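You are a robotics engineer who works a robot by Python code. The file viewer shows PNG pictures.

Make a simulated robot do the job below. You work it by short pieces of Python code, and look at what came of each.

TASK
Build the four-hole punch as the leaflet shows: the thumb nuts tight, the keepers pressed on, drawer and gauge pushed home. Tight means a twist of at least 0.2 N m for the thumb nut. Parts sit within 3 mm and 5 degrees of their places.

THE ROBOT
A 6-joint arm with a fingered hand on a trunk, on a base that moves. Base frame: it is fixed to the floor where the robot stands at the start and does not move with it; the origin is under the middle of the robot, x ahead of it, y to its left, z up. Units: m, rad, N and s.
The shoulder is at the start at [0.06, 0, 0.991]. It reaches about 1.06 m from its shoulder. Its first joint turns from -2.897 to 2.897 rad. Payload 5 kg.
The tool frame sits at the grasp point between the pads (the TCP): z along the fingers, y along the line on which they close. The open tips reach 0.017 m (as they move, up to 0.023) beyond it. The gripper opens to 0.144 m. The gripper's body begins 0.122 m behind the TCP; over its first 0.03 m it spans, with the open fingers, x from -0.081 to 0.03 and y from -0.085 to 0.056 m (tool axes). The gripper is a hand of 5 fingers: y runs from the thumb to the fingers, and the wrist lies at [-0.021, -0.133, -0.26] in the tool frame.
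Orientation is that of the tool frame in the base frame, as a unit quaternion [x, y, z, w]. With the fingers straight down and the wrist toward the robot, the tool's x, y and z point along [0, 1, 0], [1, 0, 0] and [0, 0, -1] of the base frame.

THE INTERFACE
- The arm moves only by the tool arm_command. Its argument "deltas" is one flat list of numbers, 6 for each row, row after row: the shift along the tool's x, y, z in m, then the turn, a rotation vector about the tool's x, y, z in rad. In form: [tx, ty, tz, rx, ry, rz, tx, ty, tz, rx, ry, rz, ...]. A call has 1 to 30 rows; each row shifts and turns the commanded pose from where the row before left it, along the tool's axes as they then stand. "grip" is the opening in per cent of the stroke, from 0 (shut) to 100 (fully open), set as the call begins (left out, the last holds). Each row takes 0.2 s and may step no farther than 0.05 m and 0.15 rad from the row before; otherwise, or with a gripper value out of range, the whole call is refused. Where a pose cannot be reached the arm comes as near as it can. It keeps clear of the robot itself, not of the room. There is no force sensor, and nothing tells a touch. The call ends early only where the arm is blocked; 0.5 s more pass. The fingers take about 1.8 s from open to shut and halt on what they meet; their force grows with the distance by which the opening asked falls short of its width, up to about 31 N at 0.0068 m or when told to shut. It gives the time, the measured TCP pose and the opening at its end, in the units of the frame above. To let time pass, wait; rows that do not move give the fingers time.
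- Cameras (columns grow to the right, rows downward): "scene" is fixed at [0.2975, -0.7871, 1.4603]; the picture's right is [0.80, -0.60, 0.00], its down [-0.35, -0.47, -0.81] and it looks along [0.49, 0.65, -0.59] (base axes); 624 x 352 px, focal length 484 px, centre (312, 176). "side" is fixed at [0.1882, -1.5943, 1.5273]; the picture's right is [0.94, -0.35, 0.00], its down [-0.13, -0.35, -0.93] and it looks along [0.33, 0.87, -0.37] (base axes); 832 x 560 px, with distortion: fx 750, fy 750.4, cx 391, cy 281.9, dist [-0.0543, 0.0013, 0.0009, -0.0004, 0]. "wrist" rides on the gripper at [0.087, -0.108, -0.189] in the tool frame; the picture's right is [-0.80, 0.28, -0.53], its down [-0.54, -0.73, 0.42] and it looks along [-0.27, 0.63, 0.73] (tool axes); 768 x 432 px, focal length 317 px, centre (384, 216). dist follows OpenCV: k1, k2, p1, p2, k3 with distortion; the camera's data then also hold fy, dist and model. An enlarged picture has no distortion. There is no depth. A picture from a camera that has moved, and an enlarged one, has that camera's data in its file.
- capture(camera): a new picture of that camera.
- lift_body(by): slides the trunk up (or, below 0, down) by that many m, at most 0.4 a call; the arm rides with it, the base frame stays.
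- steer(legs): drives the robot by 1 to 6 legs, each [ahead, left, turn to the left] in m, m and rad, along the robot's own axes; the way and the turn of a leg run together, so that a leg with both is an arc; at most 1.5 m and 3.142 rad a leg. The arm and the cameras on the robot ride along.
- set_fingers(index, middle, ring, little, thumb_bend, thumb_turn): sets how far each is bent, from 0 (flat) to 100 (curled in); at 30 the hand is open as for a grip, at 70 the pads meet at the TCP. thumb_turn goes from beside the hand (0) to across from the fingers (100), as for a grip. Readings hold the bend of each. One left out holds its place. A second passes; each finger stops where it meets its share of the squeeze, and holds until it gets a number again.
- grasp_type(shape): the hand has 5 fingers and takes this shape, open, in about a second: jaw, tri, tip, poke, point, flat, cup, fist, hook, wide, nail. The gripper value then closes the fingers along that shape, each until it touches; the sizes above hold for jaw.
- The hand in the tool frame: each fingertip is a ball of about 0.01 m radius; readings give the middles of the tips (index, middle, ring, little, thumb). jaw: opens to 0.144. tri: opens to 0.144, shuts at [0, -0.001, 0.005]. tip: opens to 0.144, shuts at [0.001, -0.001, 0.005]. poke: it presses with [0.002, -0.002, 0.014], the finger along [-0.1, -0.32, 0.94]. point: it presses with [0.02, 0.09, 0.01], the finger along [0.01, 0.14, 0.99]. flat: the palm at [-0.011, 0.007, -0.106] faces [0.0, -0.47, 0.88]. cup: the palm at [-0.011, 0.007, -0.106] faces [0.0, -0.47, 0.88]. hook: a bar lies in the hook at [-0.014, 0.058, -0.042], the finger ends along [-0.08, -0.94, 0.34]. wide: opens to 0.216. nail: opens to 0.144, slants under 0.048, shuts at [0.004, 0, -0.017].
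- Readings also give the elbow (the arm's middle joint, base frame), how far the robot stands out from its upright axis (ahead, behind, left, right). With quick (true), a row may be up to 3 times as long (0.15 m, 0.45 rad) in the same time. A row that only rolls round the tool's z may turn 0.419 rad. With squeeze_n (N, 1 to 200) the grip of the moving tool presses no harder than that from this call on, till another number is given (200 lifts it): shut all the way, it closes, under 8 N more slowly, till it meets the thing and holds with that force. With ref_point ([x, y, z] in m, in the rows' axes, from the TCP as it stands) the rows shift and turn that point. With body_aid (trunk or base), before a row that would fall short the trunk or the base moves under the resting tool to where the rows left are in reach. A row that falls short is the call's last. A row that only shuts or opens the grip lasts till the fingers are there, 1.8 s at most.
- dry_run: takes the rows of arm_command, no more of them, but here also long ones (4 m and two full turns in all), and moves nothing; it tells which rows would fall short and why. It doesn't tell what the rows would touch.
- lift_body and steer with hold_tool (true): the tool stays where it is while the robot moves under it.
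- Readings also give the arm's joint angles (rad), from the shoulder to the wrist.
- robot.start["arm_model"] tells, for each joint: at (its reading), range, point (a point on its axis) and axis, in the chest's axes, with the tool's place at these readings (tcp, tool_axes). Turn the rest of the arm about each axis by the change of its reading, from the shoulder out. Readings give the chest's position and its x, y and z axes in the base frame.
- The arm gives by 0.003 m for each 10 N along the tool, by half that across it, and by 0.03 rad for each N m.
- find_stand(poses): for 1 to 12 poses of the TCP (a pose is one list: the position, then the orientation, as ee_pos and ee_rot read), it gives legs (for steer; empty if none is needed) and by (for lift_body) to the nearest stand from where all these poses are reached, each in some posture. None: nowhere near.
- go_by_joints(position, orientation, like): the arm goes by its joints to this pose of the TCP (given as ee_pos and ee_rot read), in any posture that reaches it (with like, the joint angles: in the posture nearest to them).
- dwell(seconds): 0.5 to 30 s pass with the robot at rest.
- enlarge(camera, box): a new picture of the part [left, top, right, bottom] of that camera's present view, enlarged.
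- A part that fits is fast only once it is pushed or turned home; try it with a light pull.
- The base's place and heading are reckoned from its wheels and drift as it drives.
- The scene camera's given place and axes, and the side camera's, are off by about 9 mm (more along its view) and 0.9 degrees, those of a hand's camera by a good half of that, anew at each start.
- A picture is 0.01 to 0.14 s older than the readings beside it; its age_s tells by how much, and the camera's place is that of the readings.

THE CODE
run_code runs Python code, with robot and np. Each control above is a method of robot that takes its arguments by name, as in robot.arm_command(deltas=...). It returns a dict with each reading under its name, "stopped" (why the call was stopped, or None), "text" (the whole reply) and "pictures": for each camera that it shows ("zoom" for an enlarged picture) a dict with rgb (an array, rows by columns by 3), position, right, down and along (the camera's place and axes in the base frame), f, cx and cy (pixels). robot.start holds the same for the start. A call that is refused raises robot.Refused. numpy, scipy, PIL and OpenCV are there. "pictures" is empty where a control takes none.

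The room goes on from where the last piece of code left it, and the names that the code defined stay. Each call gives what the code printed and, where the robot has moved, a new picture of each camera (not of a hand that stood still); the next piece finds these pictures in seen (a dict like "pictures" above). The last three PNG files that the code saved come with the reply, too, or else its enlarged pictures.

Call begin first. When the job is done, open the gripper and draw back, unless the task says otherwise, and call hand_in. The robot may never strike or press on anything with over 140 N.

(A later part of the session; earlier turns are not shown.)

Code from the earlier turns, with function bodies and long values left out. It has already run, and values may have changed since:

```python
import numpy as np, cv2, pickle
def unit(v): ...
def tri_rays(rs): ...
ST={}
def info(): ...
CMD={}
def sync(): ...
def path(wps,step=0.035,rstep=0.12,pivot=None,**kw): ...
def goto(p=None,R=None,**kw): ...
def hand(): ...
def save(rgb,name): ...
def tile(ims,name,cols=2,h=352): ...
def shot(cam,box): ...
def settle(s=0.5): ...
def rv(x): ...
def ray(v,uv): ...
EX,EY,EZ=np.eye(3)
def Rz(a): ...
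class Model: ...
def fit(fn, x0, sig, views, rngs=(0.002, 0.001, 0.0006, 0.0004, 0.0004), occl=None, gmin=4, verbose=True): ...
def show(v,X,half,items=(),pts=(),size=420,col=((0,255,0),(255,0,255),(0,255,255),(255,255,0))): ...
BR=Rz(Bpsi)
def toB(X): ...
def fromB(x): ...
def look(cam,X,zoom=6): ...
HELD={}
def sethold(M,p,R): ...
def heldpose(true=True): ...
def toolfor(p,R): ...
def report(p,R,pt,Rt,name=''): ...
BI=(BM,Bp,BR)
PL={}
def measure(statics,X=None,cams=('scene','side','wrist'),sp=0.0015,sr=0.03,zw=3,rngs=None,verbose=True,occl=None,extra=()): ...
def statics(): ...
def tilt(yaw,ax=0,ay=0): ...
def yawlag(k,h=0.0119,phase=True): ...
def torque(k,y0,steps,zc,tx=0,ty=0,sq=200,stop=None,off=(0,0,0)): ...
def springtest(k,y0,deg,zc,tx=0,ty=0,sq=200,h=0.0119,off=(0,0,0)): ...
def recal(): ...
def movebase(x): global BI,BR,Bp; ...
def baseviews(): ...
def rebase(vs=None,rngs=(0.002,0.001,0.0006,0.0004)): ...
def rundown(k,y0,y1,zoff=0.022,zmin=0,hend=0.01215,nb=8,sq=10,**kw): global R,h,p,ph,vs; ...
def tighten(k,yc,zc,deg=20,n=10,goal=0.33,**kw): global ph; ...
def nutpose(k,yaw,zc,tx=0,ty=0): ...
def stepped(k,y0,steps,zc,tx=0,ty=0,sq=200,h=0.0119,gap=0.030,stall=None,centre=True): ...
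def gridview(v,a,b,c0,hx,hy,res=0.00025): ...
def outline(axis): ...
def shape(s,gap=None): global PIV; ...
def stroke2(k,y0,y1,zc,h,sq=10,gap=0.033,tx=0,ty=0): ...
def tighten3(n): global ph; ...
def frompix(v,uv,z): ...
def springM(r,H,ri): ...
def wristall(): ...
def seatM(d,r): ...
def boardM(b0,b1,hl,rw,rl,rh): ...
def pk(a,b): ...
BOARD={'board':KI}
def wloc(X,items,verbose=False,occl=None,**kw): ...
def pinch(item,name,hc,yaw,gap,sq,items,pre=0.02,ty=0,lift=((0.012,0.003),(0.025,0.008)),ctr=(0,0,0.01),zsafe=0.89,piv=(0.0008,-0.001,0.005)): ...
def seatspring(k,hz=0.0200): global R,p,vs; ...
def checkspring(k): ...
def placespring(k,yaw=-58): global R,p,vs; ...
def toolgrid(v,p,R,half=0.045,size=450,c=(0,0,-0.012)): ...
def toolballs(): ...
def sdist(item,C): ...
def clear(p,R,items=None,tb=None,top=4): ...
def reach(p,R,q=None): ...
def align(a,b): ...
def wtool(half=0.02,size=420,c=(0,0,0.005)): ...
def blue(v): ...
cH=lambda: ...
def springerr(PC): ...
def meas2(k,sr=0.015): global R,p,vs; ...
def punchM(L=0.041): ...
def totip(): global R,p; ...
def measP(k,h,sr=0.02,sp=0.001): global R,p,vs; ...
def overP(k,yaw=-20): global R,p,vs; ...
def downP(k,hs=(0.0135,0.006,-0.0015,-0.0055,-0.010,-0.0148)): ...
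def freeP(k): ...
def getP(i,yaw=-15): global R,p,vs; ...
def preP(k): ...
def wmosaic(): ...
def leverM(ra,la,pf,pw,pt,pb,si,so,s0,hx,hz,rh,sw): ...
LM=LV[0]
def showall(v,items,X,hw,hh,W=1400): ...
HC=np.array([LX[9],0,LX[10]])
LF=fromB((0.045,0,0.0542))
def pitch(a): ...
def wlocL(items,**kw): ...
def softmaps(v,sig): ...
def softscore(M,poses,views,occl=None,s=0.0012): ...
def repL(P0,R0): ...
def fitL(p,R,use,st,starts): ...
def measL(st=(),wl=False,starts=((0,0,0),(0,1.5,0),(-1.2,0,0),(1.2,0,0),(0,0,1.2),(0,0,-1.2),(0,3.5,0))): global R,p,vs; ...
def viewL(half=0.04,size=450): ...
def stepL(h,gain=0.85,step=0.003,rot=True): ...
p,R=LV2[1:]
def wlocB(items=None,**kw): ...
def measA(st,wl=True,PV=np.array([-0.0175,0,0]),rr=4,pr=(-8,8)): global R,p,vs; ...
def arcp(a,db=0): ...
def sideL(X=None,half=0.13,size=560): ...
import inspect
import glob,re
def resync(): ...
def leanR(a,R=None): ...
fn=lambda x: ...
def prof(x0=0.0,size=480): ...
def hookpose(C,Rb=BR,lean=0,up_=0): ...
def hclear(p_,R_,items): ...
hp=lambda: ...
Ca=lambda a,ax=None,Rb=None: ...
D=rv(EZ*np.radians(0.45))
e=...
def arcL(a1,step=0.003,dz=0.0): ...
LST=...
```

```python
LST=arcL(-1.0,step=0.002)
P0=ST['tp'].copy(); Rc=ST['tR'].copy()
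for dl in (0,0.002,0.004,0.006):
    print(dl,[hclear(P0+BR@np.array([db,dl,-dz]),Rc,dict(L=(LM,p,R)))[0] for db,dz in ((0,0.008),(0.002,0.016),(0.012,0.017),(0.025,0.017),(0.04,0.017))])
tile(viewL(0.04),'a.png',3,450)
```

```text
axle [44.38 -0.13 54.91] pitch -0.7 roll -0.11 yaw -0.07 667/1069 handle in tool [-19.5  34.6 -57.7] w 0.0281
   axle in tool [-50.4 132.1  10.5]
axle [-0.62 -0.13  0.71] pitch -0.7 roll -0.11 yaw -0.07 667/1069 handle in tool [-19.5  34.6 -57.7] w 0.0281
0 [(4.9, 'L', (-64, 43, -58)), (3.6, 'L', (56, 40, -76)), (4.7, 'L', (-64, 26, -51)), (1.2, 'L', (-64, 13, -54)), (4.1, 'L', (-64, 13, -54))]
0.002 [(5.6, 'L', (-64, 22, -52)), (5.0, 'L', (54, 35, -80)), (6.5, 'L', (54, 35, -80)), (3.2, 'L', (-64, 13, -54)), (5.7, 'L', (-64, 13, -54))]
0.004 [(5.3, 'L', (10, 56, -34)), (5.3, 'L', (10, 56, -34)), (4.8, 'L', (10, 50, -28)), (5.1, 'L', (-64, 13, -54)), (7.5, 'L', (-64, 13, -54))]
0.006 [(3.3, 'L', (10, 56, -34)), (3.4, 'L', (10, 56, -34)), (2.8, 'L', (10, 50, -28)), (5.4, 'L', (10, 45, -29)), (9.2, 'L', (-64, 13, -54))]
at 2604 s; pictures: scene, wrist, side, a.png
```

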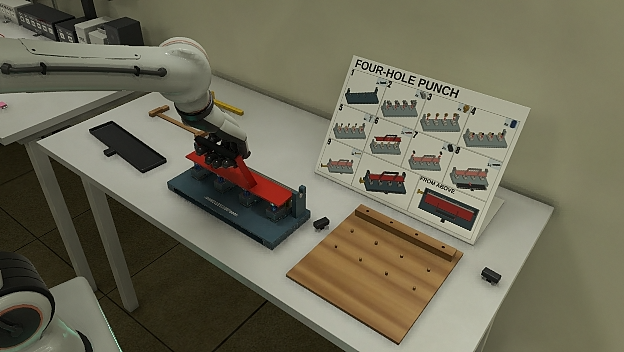

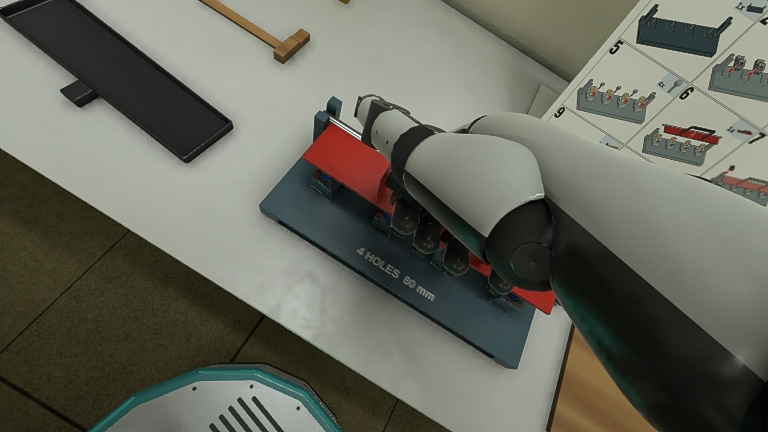

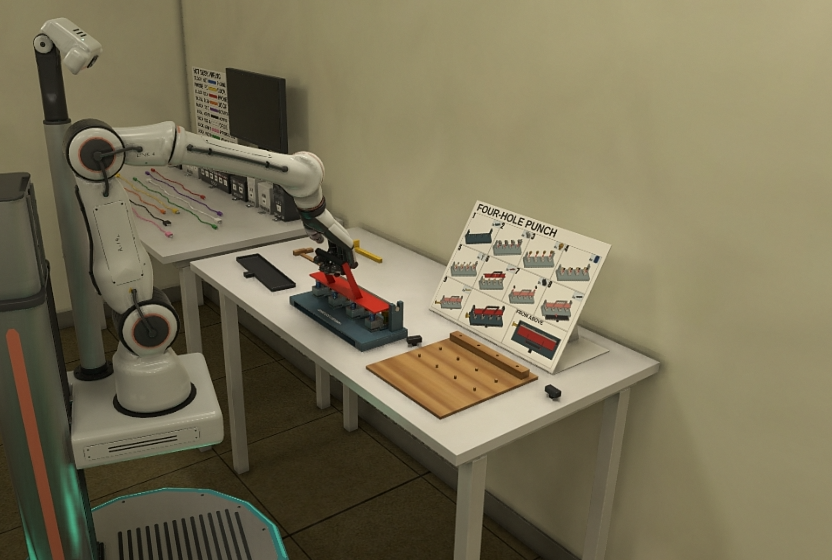

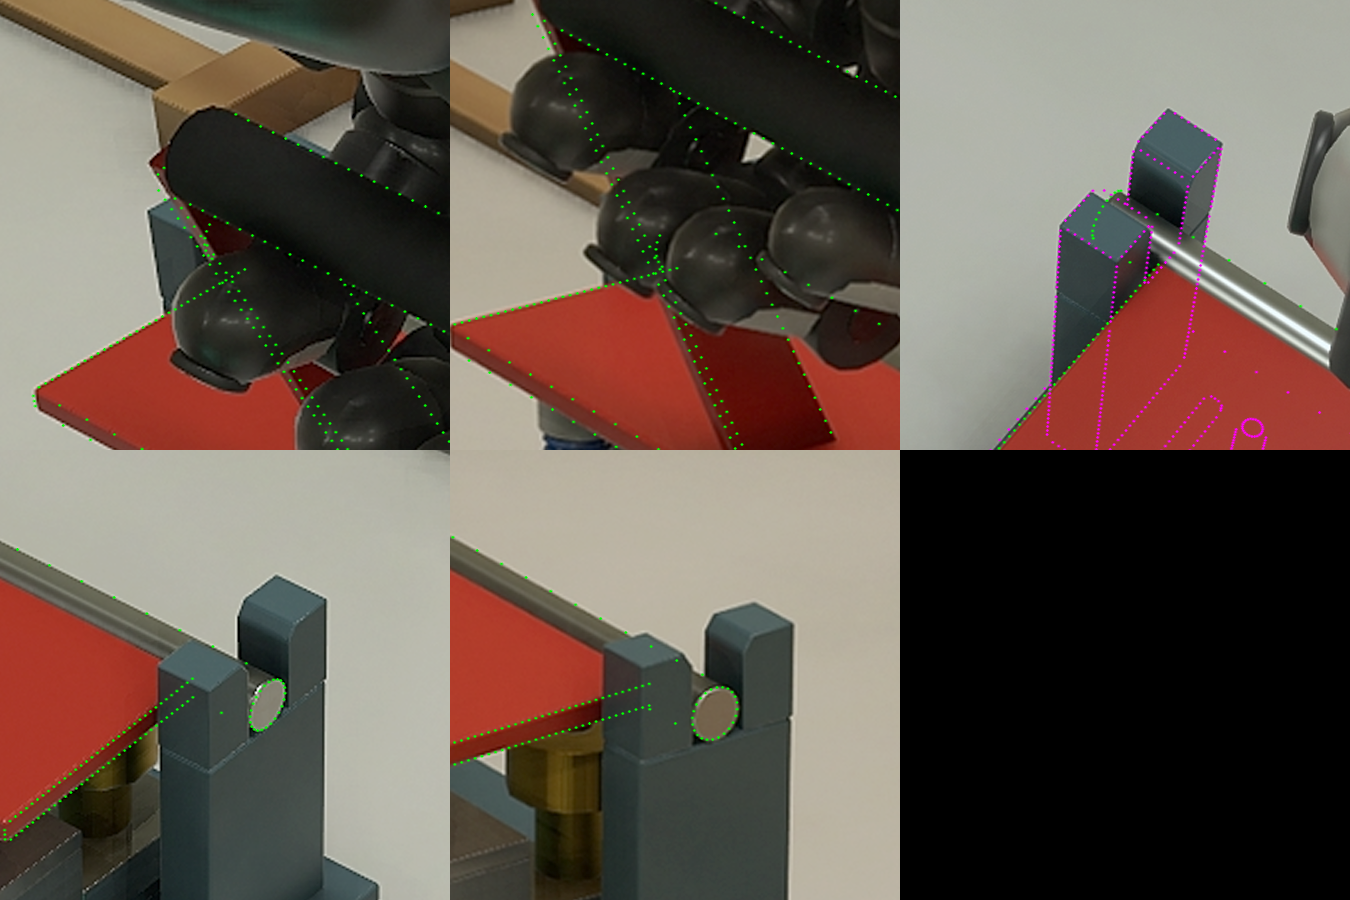

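```python
def measLfix(pt=-1.0):
    ST.update(tp=ST['p'].copy(),tR=ST['R'].copy()); sethold(LM,LF,BR@pitch(pt))
    measA(statics(),wl=True,PV=np.zeros(3),rr=0.1,pr=(-4,4)); resync(); return repL(LF,BR)
P0=CMD['p'].copy()
path([(P0+BR@np.array([-0.002,0.0005,-0.004]),None),(P0+BR@np.array([-0.002,0.003,-0.009]),None)],step=0.002); settle(1)
LST=measLfix()
P0=CMD['p'].copy()
if abs(LST[1]+1)<2:
    path([(P0+BR@np.array(d),None) for d in ((0.003,0.001,-0.007),(0.014,0.001,-0.008),(0.045,0.002,-0.008),(0.062,0.002,-0.004))],step=0.005)
    settle(); LST=measLfix()
X=LF+BR@np.array([-0.04,0,0.04])
tile([show(look(c,X,z),X,0.19,[(LM,p,R)],size=600) for c,z in (('scene',3),('side',4))],'a.png',2,600)
```

```text
axle [44.34 -0.2  54.93] pitch -0.9 roll -0.11 yaw -0.08 712/1075 handle in tool [-20.2  32.3 -66.7] w 0.0281
   axle in tool [-51.  129.9   1.4]
axle [-0.66 -0.2   0.73] pitch -0.9 roll -0.11 yaw -0.08 712/1075 handle in tool [-20.2  32.3 -66.7] w 0.0281
axle [43.9  -0.67 55.4 ] pitch -1.0 roll -0.06 yaw 0.00 904/1484 handle in tool [-16.7 -28.2 -55.6] w 0.0281
   axle in tool [-47.1  69.6  12.3]
axle [-1.1  -0.67  1.2 ] pitch -1.0 roll -0.06 yaw 0.00 904/1484 handle in tool [-16.7 -28.2 -55.6] w 0.0281
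at 2613 s; pictures: scene, wrist, side, a.png
```

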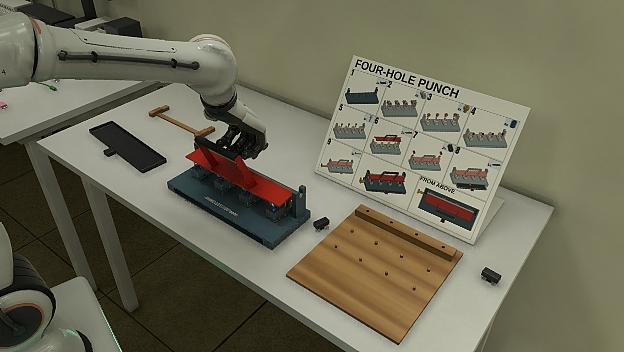

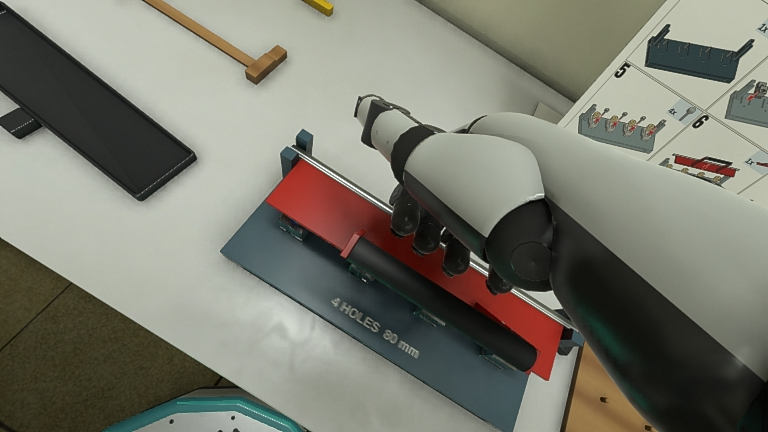

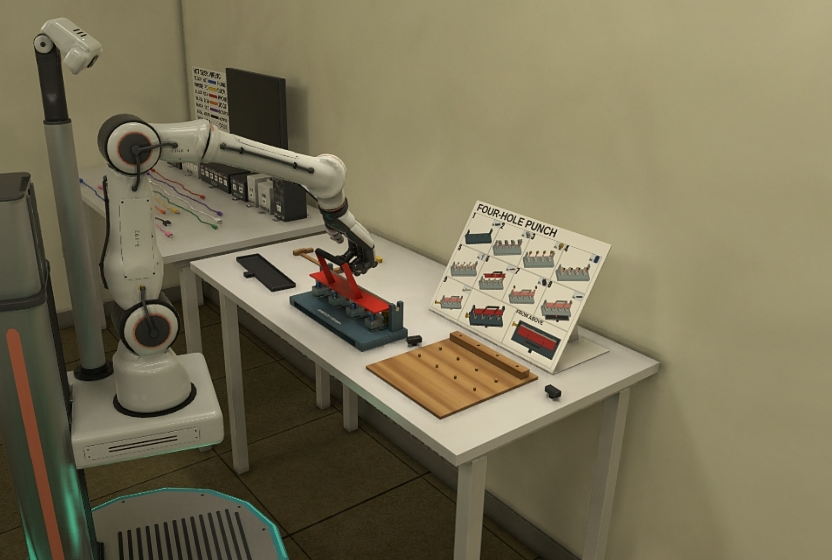

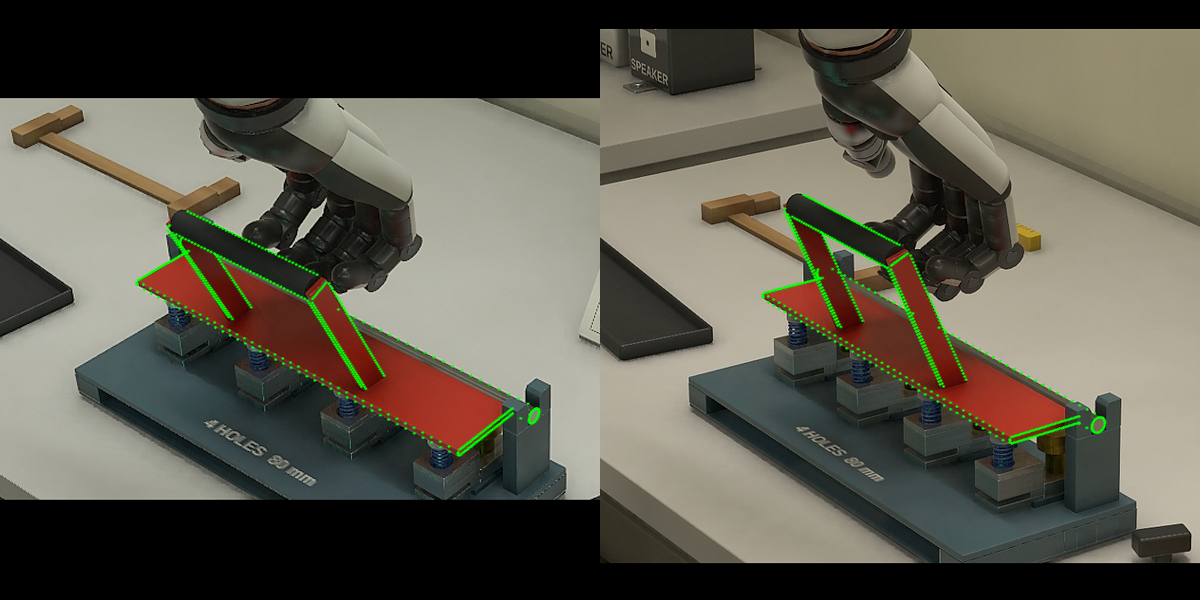

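```python
PL['lever']=(LM,fromB((0.0444,-0.0002,0.0549)),BR@pitch(-0.9))
P0=CMD['p'].copy()
path([(P0+BR@np.array([0.008,0,0.04]),None),(P0+BR@np.array([0.02,0,0.11]),None)],step=0.02); settle(); info()
K1=np.array([0.79,-0.17,0.76]); K2=np.array([0.955,-0.485,0.76])
ims=[show(look(c,X,6),X,0.035,[],size=400) for X in (K1,K2) for c in ('scene','side')]
tile(ims,'a.png',2,400)
r=robot.enlarge(camera='scene',box=[315,135,425,197]); save(r['pictures']['zoom']['rgb'],'b.png')
r=robot.enlarge(camera='scene',box=[400,115,525,240]); save(r['pictures']['zoom']['rgb'],'c.png')
```

```text
t 2615.0 p [0.6643 0.0302 0.9784] yaw 24.38 z [-0.3052  0.1392 -0.9421] w 0.0281 q [-0.159, -0.073, 0.0, 1.728, -0.04, 1.349, -0.625] chest [0.1522, -0.1463, 0.889]
at 2615 s; pictures: scene, wrist, side, a.png, b.png, c.png
```

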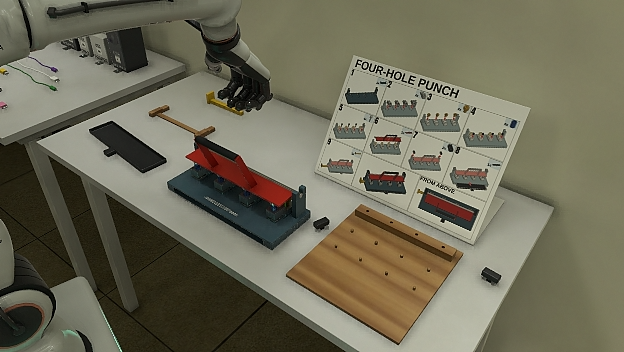

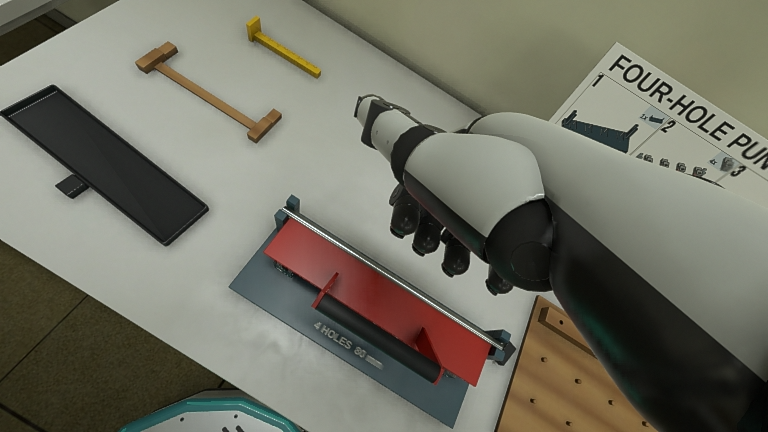

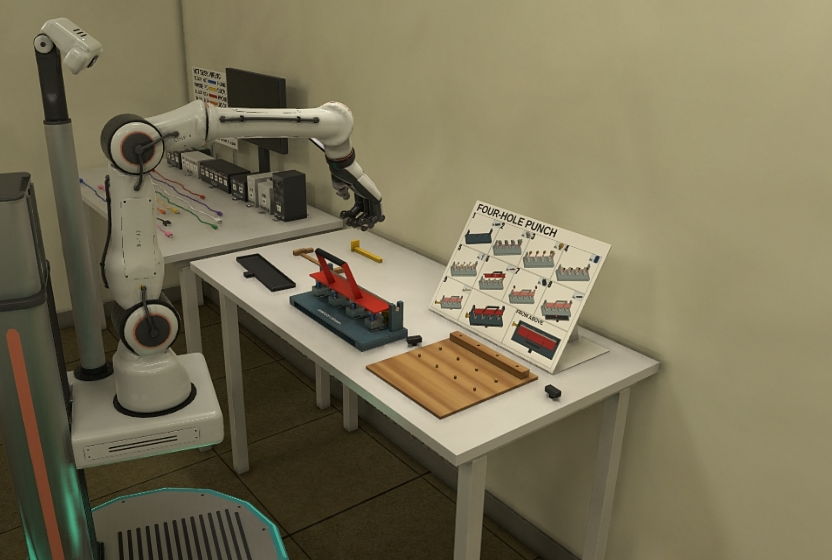

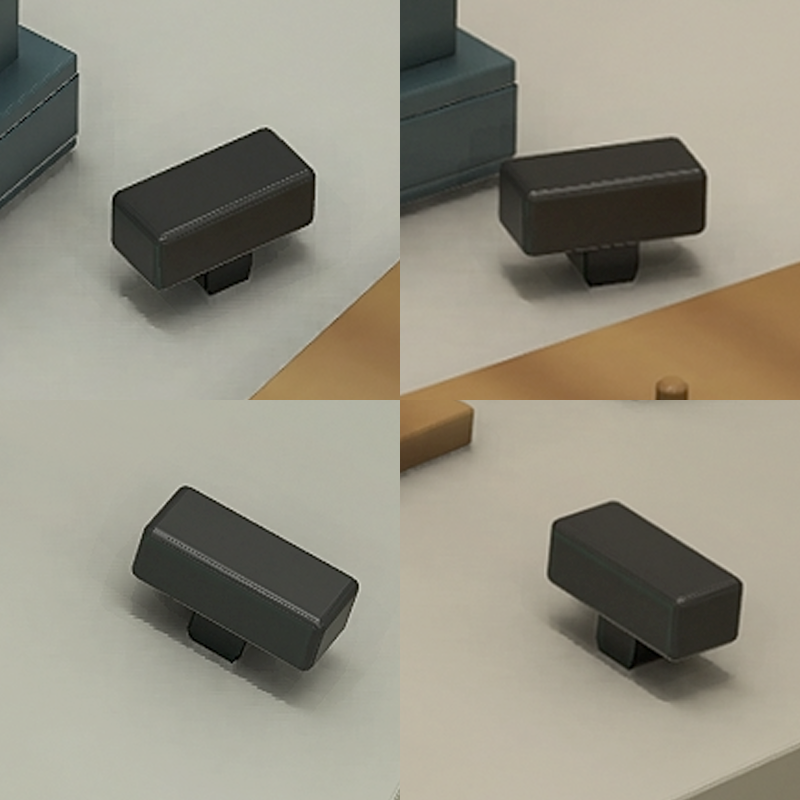

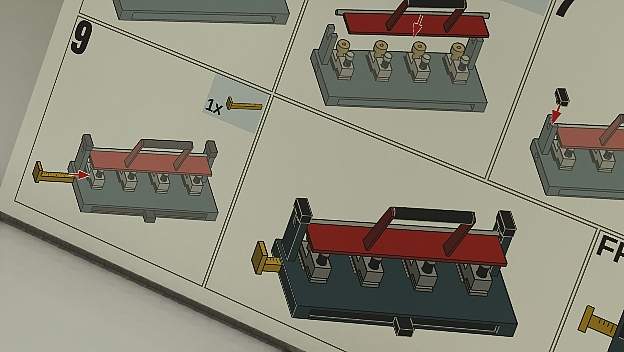

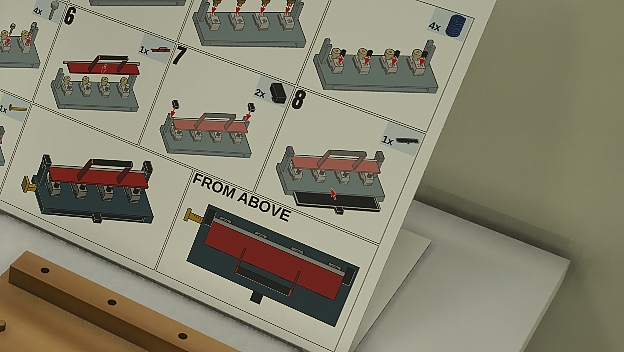

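```python
src={}
for f in sorted(glob.glob('lib*.py'),key=lambda s:int(re.findall(r'\d+',s)[0])):
    s=open(f).read()
    for m in re.finditer(r'^(?:def|class) (\w+).*?(?=^\S)',s+'\nX',re.S|re.M): src[m.group(1)]=m.group(0).rstrip()
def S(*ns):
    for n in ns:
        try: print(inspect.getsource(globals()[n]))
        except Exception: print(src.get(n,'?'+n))
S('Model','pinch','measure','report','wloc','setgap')
```

```text
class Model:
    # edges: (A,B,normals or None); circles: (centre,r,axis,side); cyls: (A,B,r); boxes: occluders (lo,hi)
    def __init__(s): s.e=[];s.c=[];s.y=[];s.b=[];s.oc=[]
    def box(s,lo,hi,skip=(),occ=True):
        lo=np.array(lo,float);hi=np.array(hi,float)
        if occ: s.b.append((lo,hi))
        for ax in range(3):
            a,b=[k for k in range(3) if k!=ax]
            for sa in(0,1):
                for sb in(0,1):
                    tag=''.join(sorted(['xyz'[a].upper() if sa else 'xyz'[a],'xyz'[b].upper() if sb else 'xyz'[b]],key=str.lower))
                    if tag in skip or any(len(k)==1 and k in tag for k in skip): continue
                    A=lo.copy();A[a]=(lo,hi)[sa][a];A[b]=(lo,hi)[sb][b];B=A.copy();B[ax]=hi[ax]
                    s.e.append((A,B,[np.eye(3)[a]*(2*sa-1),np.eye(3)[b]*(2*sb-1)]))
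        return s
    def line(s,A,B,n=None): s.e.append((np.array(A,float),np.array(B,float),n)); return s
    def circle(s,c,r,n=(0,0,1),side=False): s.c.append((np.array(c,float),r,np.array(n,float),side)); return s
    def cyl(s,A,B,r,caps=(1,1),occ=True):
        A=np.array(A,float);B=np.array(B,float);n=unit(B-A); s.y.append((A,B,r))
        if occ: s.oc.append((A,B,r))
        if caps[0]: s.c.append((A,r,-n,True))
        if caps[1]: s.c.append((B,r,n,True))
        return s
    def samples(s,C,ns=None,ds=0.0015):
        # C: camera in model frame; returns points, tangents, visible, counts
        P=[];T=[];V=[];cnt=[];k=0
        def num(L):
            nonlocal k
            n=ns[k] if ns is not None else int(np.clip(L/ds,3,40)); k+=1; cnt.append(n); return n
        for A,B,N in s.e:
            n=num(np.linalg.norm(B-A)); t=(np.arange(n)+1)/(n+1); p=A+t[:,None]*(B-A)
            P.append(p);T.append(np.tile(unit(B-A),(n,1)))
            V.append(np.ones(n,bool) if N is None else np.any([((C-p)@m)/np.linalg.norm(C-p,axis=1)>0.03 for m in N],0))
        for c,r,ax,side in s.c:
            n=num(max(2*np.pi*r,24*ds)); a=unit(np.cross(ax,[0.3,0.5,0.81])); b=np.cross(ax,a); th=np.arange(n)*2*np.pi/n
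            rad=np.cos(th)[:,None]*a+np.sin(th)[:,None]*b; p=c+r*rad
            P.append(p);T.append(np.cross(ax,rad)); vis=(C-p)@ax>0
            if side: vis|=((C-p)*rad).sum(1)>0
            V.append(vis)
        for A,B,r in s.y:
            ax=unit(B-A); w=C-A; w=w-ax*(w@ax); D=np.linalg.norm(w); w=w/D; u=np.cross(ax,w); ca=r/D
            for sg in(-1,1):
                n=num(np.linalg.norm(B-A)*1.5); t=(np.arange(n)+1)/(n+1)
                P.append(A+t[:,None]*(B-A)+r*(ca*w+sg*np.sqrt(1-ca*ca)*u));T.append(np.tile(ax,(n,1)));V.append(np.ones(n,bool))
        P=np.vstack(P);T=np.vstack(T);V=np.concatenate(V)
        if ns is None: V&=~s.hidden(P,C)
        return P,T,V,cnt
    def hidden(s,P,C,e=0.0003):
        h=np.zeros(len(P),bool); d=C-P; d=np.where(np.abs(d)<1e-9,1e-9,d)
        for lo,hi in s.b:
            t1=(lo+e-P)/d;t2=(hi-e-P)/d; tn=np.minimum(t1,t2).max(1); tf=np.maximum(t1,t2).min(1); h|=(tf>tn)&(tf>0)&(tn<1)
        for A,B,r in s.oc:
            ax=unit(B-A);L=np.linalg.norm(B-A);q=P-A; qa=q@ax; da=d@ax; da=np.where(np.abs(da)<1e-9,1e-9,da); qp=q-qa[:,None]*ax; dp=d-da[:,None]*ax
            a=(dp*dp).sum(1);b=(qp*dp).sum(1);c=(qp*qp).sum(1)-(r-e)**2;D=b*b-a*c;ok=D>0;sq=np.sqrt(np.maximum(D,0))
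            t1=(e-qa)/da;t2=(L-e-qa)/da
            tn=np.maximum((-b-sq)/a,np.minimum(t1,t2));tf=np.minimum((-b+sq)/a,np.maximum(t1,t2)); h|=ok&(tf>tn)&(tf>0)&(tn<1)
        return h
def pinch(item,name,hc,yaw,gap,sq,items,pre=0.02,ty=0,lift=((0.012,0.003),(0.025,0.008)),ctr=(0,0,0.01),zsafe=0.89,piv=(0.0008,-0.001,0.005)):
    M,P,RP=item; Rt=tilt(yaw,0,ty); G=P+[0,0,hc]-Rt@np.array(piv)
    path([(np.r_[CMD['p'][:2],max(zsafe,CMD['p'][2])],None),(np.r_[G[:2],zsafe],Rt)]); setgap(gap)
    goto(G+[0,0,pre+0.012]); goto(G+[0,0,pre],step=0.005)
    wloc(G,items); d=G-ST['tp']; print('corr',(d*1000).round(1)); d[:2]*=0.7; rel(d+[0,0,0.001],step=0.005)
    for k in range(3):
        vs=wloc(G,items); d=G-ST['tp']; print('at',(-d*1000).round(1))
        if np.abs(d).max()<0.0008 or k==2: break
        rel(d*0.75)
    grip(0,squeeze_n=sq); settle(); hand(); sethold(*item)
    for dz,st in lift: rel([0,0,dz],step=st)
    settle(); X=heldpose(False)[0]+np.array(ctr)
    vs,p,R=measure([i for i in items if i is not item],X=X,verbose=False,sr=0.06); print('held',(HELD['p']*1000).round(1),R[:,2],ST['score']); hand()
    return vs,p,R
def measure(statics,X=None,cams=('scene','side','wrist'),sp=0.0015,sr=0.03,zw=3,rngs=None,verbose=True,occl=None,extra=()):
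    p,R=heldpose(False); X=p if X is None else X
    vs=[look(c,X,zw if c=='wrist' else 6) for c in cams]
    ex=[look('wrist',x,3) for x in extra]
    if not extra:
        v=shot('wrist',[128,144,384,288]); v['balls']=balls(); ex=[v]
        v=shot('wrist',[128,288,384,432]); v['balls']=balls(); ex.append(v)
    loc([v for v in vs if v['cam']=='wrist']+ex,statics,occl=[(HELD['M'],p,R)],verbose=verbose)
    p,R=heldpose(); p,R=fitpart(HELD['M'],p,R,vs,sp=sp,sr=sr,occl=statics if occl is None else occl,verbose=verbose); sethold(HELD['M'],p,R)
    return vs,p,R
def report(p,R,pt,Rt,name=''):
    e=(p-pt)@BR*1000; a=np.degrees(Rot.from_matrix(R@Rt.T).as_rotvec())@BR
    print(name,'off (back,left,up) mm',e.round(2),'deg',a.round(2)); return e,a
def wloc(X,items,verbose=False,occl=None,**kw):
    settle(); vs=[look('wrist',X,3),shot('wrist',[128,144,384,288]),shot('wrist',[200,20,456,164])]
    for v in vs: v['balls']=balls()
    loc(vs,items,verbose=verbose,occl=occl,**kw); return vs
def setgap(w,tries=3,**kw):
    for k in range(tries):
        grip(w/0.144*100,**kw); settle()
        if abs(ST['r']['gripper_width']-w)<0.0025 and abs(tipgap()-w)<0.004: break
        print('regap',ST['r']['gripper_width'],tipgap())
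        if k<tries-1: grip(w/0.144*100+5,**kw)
at 2615 s; pictures: none, as the robot has not moved
```

```python
def keeper(L=0.034,W=0.017,H=0.0125,tl=0.011,tw=0.012,th=0.008):
    # origin: centre of the cap's underside
    return Model().box((-L/2,-W/2,0),(L/2,W/2,H)).box((-tl/2,-tw/2,-th),(tl/2,tw/2,0),skip=('Z',))
KV=[[look(c,X,6) for c in ('scene','side')] for X in (K1,K2)]
KM=keeper(); KP=[]
for X,vv,y0 in zip((K1,K2),KV,(0,100)):
    ps_=[(np.array([X[0]+dx,X[1]+dy,0.758]),Rz(np.radians(y0+a))) for dx in np.arange(-0.008,0.0081,0.002) for dy in np.arange(-0.008,0.0081,0.002) for a in range(-30,31,5)]
    p,R=ps_[softscore(KM,ps_,vv,[],s=0.0015).argmax()]; print(p,np.degrees(np.arctan2(R[1,0],R[0,0])))
    fn=lambda x:(keeper(*x[4:10]),np.array([x[0],x[1],0.750+x[9]+x[3]]),Rz(x[2]))
    x=fit(fn,np.r_[p[:2],np.arctan2(R[1,0],R[0,0]),0,0.034,0.017,0.0125,0.011,0.012,0.008],np.r_[0.003,0.003,0.1,0.001,[0.002]*6],vv,rngs=(0.003,0.002,0.0015,0.001,0.0006,0.0004))
    print(x[:2],np.degrees(x[2]),(x[3:]*1000).round(2)); KP.append(fn(x))
tile([show(v,it[1],0.028,[it],size=450) for vv,it in zip(KV,KP) for v in vv],'a.png',2,450)
```

```text
[ 0.788 -0.176  0.758] -5.0
 fit [('scene', '110/130', 0.04), ('side', '106/134', 0.08)]
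[ 0.7877 -0.1766] -2.676883313445077 [ 0.21 32.75 14.74 11.78  8.77 11.94  7.97]
[ 0.961 -0.489  0.758] 100.0
 fit [('scene', '100/133', 0.07), ('side', '89/137', 0.08)]
[ 0.9611 -0.4885] 99.98658655230952 [ 0.21 33.11 14.65 11.73  9.35 10.59  8.66]
at 2615 s; pictures: a.png
```

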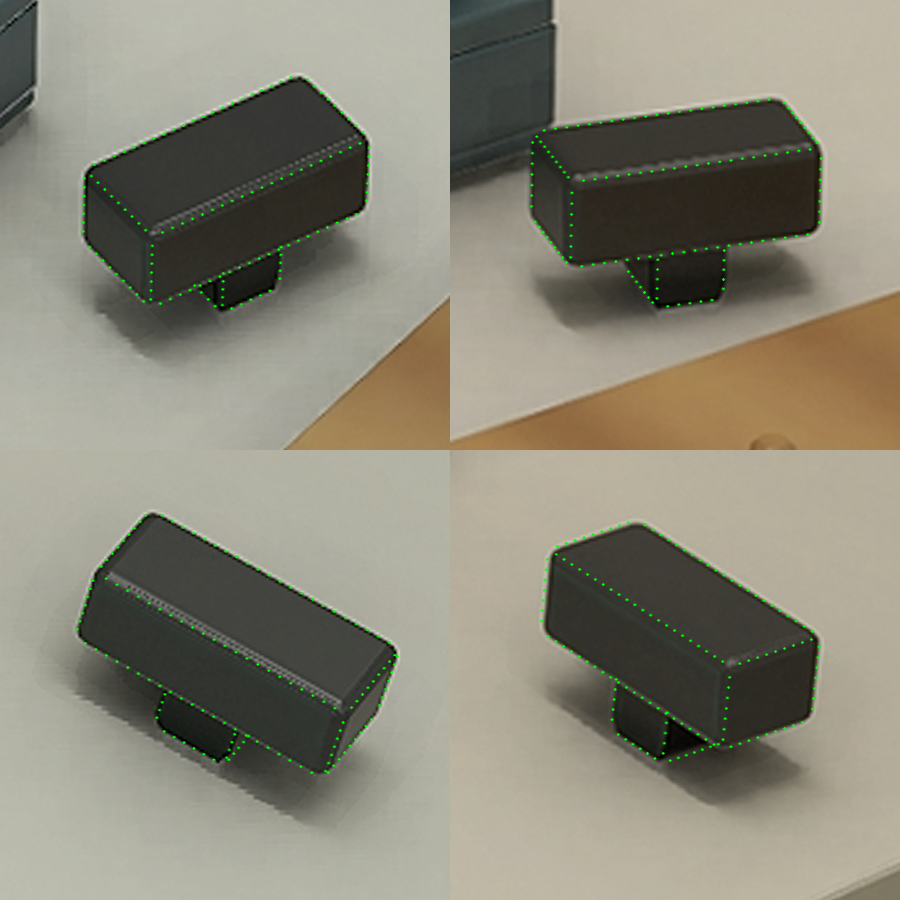

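```python
KM=keeper(0.033,0.0147,0.0118,0.0097,0.0115,0.008)
KP=[(KM,np.r_[it[1][:2],0.7583],it[2]) for it in KP]
sync(); goto(np.array([0.72,-0.06,1.0]),10); shape('tip',0.046); hand()
sc=shot('scene',[0,0,624,352]); sd=shot('side',[0,0,832,560])
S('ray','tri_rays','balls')
print({k:(v if not hasattr(v,'__len__') or len(v)<5 else '..') for k,v in BOARD.items()})
tile([sc['rgb'],sd['rgb']],'a.png',1,560)
print(sc['rgb'].shape,sd['rgb'].shape)
```

```text
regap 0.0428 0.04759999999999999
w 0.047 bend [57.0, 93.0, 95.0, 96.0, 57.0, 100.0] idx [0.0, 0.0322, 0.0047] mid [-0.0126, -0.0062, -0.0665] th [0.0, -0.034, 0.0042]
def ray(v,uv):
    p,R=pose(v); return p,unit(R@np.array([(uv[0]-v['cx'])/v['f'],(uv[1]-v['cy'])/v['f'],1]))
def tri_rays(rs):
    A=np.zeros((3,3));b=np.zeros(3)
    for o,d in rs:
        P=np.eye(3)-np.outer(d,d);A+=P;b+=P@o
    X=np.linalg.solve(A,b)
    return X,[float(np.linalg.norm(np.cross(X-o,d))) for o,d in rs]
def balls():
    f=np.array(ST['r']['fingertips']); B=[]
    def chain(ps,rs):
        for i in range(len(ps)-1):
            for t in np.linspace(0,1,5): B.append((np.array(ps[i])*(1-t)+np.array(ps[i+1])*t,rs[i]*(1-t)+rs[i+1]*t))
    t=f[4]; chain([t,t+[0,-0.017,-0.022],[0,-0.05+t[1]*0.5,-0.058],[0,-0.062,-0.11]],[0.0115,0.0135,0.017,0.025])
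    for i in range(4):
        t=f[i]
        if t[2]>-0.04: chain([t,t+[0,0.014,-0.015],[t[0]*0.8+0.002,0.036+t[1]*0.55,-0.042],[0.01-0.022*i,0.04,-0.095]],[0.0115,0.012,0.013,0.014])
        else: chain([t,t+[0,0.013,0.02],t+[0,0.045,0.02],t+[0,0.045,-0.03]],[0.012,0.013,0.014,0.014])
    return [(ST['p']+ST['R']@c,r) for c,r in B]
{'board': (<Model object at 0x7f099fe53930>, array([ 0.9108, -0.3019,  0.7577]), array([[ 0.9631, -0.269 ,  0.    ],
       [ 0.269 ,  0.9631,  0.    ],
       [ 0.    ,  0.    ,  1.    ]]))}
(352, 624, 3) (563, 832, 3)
at 2622 s; pictures: scene, wrist, side, a.png
```

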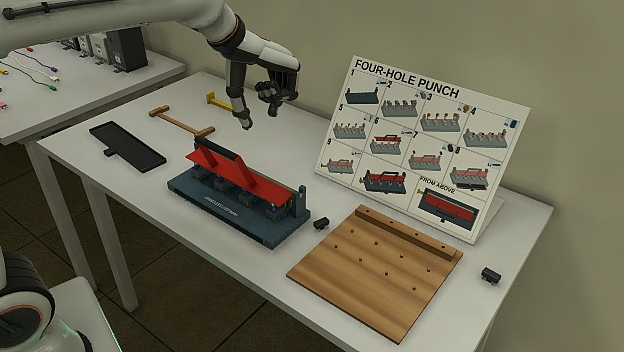

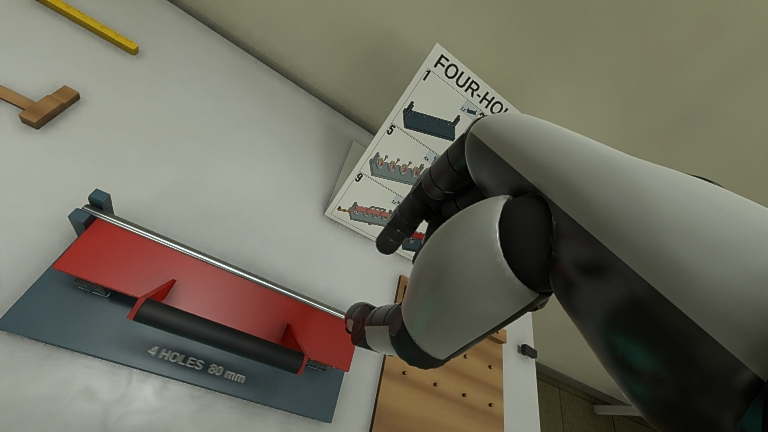

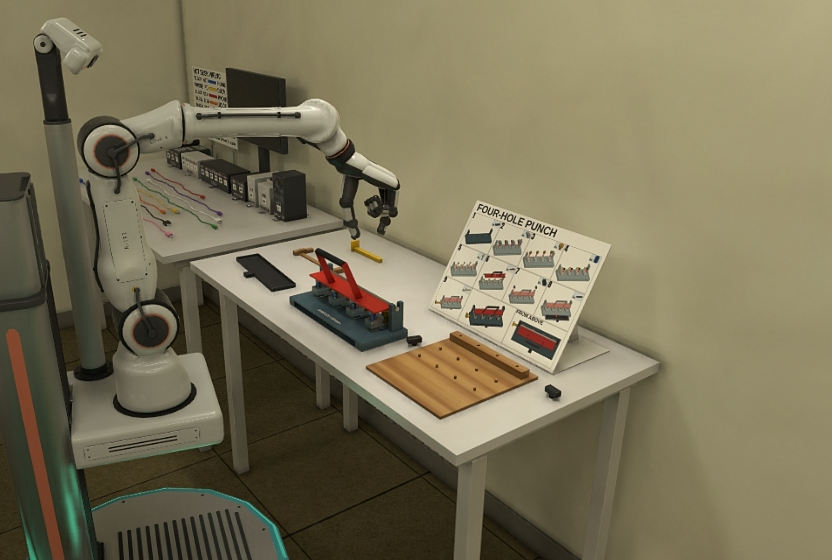

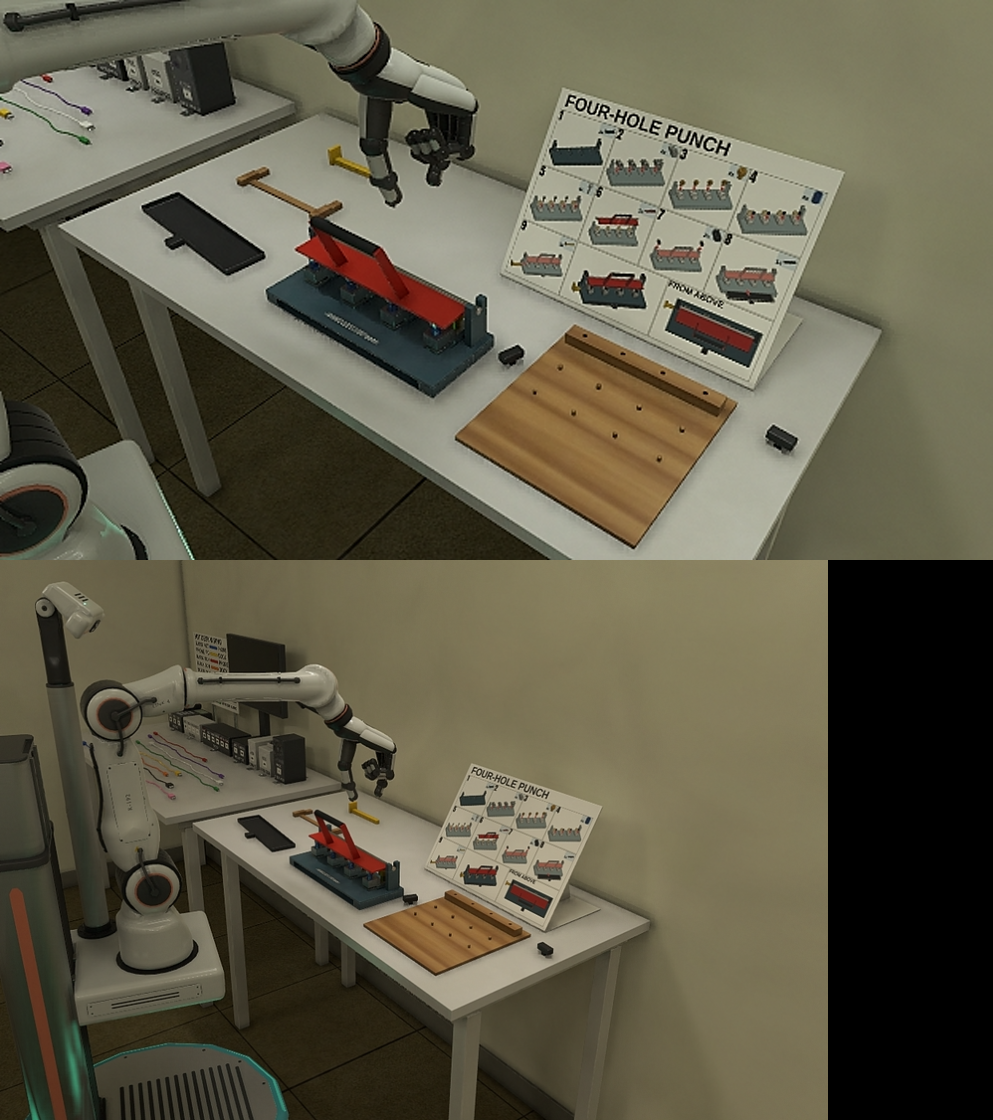

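```python
k1=624/993.; k2=563/560.
cs={'TL':((562.5,88),(471.5,765-560)),'TR':((845,172),(602,806-560)),'BL':((501,272),(425,868-560)),'BR':((753,387),(547,930-560))}
LC={}
for n,(a,b) in cs.items():
    X,e=tri_rays([ray(sc,np.array(a)*k1),ray(sd,np.array(b)*k2)]); LC[n]=X; print(n,X.round(3),toB(X).round(3),np.round(e,4))
ex=unit(LC['BL']-LC['BR']); ez=unit((LC['TR']+LC['TL']-LC['BR']-LC['BL'])); ez=unit(ez-ex*(ez@ex)); ey=np.cross(ez,ex)
LEAF=(Model().box((-0.003,-0.006,0),(np.linalg.norm(LC['BL']-LC['BR'])+0.003,0.006,np.linalg.norm(LC['TR']-LC['BR'])+0.003)),LC['BR'],np.c_[ex,ey,ez])
def allit(**kw): return dict(base=BI,leaf=LEAF,**BOARD,**PL,**kw)
piv=np.array((0.0008,-0.001,0.005))
for nm,P,yaws in (('K1',KP[0][1],(-2.7,)),('K2',KP[1][1],(-80,10)),('right',fromB((0.045,-0.152,0.068)),(15.46,)),('left',fromB((0.045,0.152,0.068)),(15.46,-74.5))):
    for y in yaws:
        for ty in (0,):
            Rt=tilt(y,0,ty); G=P+[0,0,0.0072]-Rt@piv
            for dz in (0,0.05): q,e,s=reach(G+EZ*dz,Rt); print(nm,y,dz,round(e,4),round(s,3),np.round(q,2),clear(G+EZ*dz,Rt,allit(),top=3))
```

```text
TL [1.048 0.044 1.008] [ 0.371 -0.058  0.234] [0.0016 0.0016]
TR [ 1.153 -0.37   1.016] [ 0.361 -0.485  0.242] [0.0001 0.0001]
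BL [ 0.903 -0.001  0.752] [ 0.219 -0.063 -0.022] [0.0001 0.0001]
BR [ 1.019 -0.405  0.753] [ 0.223 -0.483 -0.021] [0.0016 0.0016]
K1 -2.7 0 0.0 0.042 [ 0.1   0.14  0.    2.05  0.02  0.36 -0.24] [(4.3, 'table', (0, 32, 5)), (7.9, 'board', (0, 32, 5)), (11.8, 'base', (0, -47, -12))]
K1 -2.7 0.05 0.0 0.058 [ 0.1   0.07  0.    1.99 -0.05  0.51 -0.25] [(19.2, 'base', (0, -51, -18)), (23.5, 'lever', (0, -43, -7)), (48.3, 'punch3', (0, -51, -18))]
K2 -80 0 0.0 0.041 [ 0.3   1.04  0.    0.64 -1.02  1.43  0.84] [(4.3, 'table', (0, 32, 5)), (17.5, 'board', (0, -51, -18)), (49.4, 'leaf', (87, -108, -200))]
K2 -80 0.05 0.0 0.026 [ 0.3   1.06  0.    0.47 -1.05  1.58  0.7 ] [(49.3, 'board', (0, -34, 4)), (54.3, 'table', (0, 32, 5)), (73.8, 'leaf', (87, -108, -200))]
K2 10 0 0.0 0.047 [ 0.56  1.02  0.    0.68  0.18  1.17 -1.23] [(4.3, 'table', (0, 32, 5)), (54.9, 'board', (0, -34, 4)), (64.3, 'leaf', (0, 46, -10))]
K2 10 0.05 0.0 0.033 [ 0.56  1.03  0.    0.53  0.1   1.31 -1.21] [(54.3, 'table', (0, 32, 5)), (76.6, 'board', (0, -34, 4)), (78.3, 'leaf', (0, 46, -10))]
right 15.46 0 0.0 0.075 [ 0.1  -0.01  0.    1.99  0.23  0.68 -0.82] [(6.7, 'base', (0, 32, 5)), (9.6, 'lever', (0, -34, 4)), (25.2, 'punch3', (0, -34, 4))]
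right 15.46 0.05 0.0 0.086 [ 0.1  -0.04  0.    1.91  0.13  0.81 -0.78] [(48.5, 'base', (0, 32, 5)), (58.5, 'lever', (0, -34, 4)), (67.9, 'punch3', (0, -34, 4))]
left 15.46 0 0.0 0.074 [-0.63 -0.01  0.    2.   -0.57  0.67  0.45] [(6.7, 'base', (0, 32, 5)), (9.2, 'lever', (0, -34, 4)), (23.8, 'punch0', (0, -34, 4))]
left 15.46 0.05 0.0 0.086 [-0.63 -0.05  0.    1.91 -0.55  0.81  0.34] [(48.5, 'base', (0, 32, 5)), (58.4, 'lever', (0, -34, 4)), (67.3, 'punch0', (0, -34, 4))]
left -74.5 0 0.0 0.088 [-0.81  0.45  0.    1.41 -1.21  2.01  1.5 ] [(4.1, 'lever', (0, 32, 5)), (17.3, 'base', (0, -34, 4)), (24.3, 'nut0', (0, 32, 5))]
left -74.5 0.05 0.0 0.079 [-0.81  0.43  0.    1.32 -1.31  2.16  1.35] [(52.6, 'base', (0, 32, 5)), (54.1, 'lever', (0, 32, 5)), (70.9, 'punch0', (0, 32, 5))]
at 2622 s; pictures: none, as the robot has not moved
```

```python
Rt=tilt(-2.7); G=KP[0][1]+[0,0,0.0072]-Rt@piv
for dz in (0,0.02,0.05,0.1): print(clear(G+EZ*dz,Rt,dict(lever=PL['lever']),tb=[],top=1))
items=[KP[0],BI,BOARD['board'],PL['lever']]
vs,p,R=pinch(KP[0],'k1',0.0072,-2.7,0.045,15,items,zsafe=0.98,ctr=(0,0,0.004))
X=p+[0,0,0.003]
tile([show(v,X,0.035,[(KM,p,R)],size=450) for v in vs],'a.png',3,450)
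```

```text
[(17.0, 'lever', (87, -108, -200))]
[(33.6, 'lever', (87, -108, -200))]
[(60.9, 'lever', (87, -108, -200))]
[(108.8, 'lever', (87, -108, -200))]
corr [ -0.3  -0.  -15.6]
at [-0.5 -0.2  1.4]
at [0.4 0.3 0.8]
w 0.0325 bend [62.0, 98.0, 99.0, 100.0, 61.0, 100.0] idx [-0.0002, 0.024, 0.0043] mid [-0.0119, -0.0051, -0.0768] th [0.0004, -0.0257, 0.0037]
held [-0.3 -1.3 12.9] [-0.0041  0.0632  0.998 ] (np.int64(199), np.int64(322))
w 0.0325 bend [62.0, 100.0, 100.0, 100.0, 61.0, 100.0] idx [-0.0002, 0.024, 0.0043] mid [-0.0118, -0.0041, -0.0823] th [0.0004, -0.0257, 0.0037]
at 2635 s; pictures: scene, wrist, side, a.png
```

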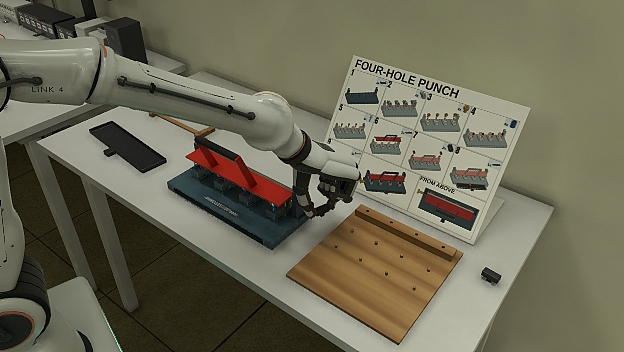

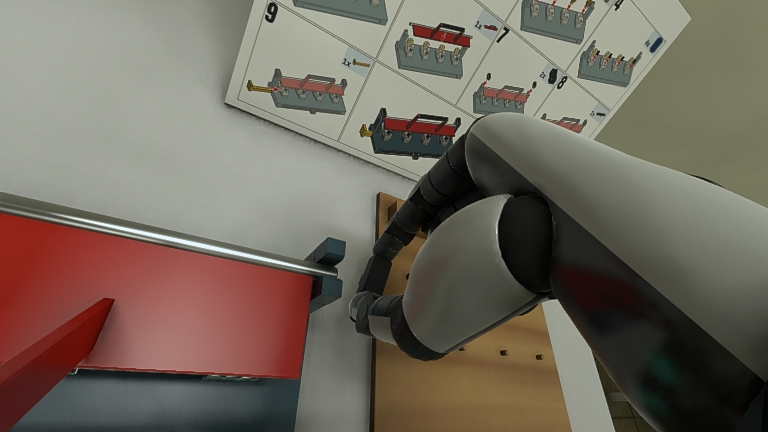

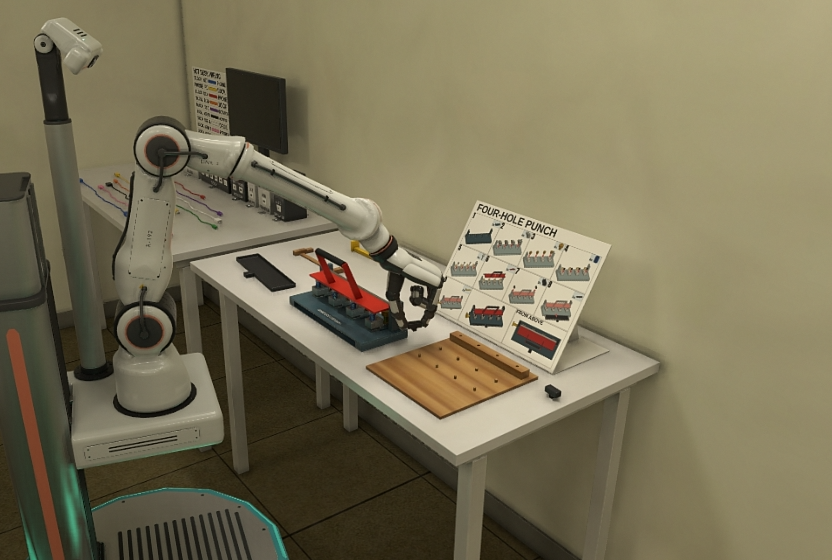

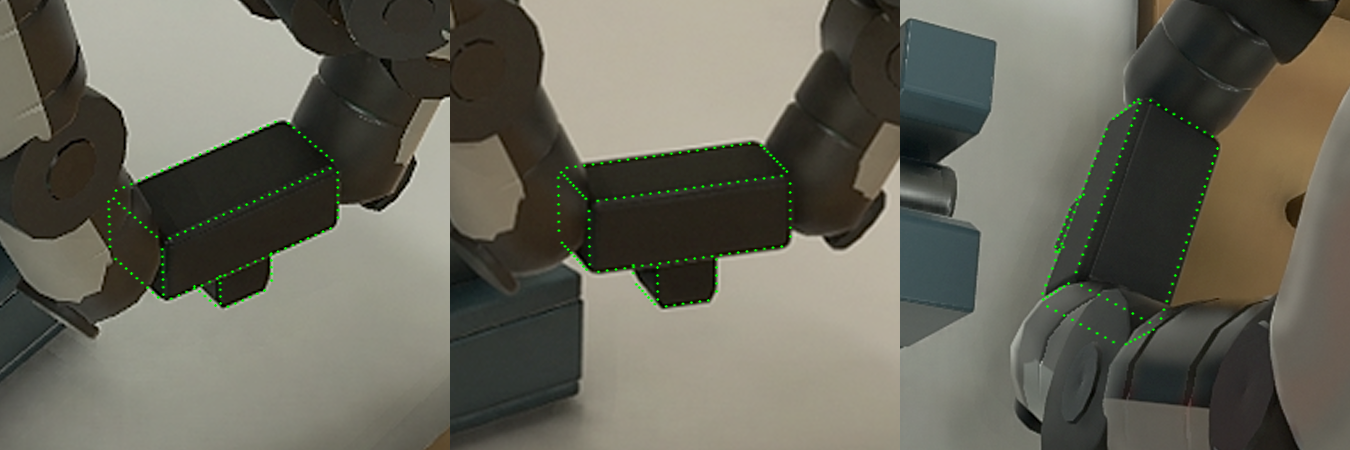

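```python
def keeper(L=0.034,W=0.017,H=0.0125,tl=0.011,tw=0.012,th=0.008,to=0.0):
    return Model().box((-L/2,-W/2,0),(L/2,W/2,H)).box((-tl/2,to-tw/2,-th),(tl/2,to+tw/2,0),skip=('Z',))
p_,R_=p.copy(),R.copy()
fn=lambda x:(keeper(*x[6:13]),p_+x[:3],rv(x[3:6])@R_)
x=fit(fn,np.r_[np.zeros(6),0.033,0.0147,0.0118,0.0097,0.0115,0.008,0],np.r_[[0.001]*3,[0.05]*3,[0.001]*7],vs,rngs=(0.001,0.0006,0.0004))
print((x[:3]*1000).round(2),np.degrees(x[3:6]).round(1),(x[6:]*1000).round(2))
a=robot.enlarge(camera='wrist',box=[440,55,568,127])['pictures']['zoom']['rgb']; b=robot.enlarge(camera='wrist',box=[345,95,473,167])['pictures']['zoom']['rgb']; c=robot.enlarge(camera='wrist',box=[235,55,363,127])['pictures']['zoom']['rgb']
tile([a,b,c],'b.png',2,432)
resync()
KR=fromB((0.045,-0.15205,0.0679)); KL=fromB((0.045,0.15205,0.0679))
Rk=align(R[:,2],EZ) if False else None
Pt,Rt=toolfor(KR+[0,0,0.025],BR)
Rt=tilt(15.46); Pt=KR+[0,0,0.025]-Rt@HELD['p']
path([(np.r_[CMD['p'][:2],Pt[2]+0.005],None),(Pt,Rt)],step=0.02); settle()
vs,p,R=measure(statics(),X=heldpose(False)[0]-EZ*0.005); report(p,R,KR,BR); resync()
tile([show(v,p-EZ*0.008,0.035,[(KM,p,R),BI],size=450) for v in vs],'a.png',3,450)
```

```text
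fit [('scene', '55/111', 0.23), ('side', '74/116', 0.16), ('wrist', '81/89', 0.05)]
[-0.21 -0.28 -0.02] [-0.6 -0.1  0.4] [32.71 15.17 12.05  9.06 12.25  7.38  0.2 ]
 loc d [-0.01 -0.51  0.2 ] [0.07 0.03 0.06] 555/673
 fit 204/308
 off (back,left,up) mm [ 0.32 -0.52 25.43] deg [-3.11 -0.31 -0.31]
at 2637 s; pictures: scene, wrist, side, b.png, a.png
```

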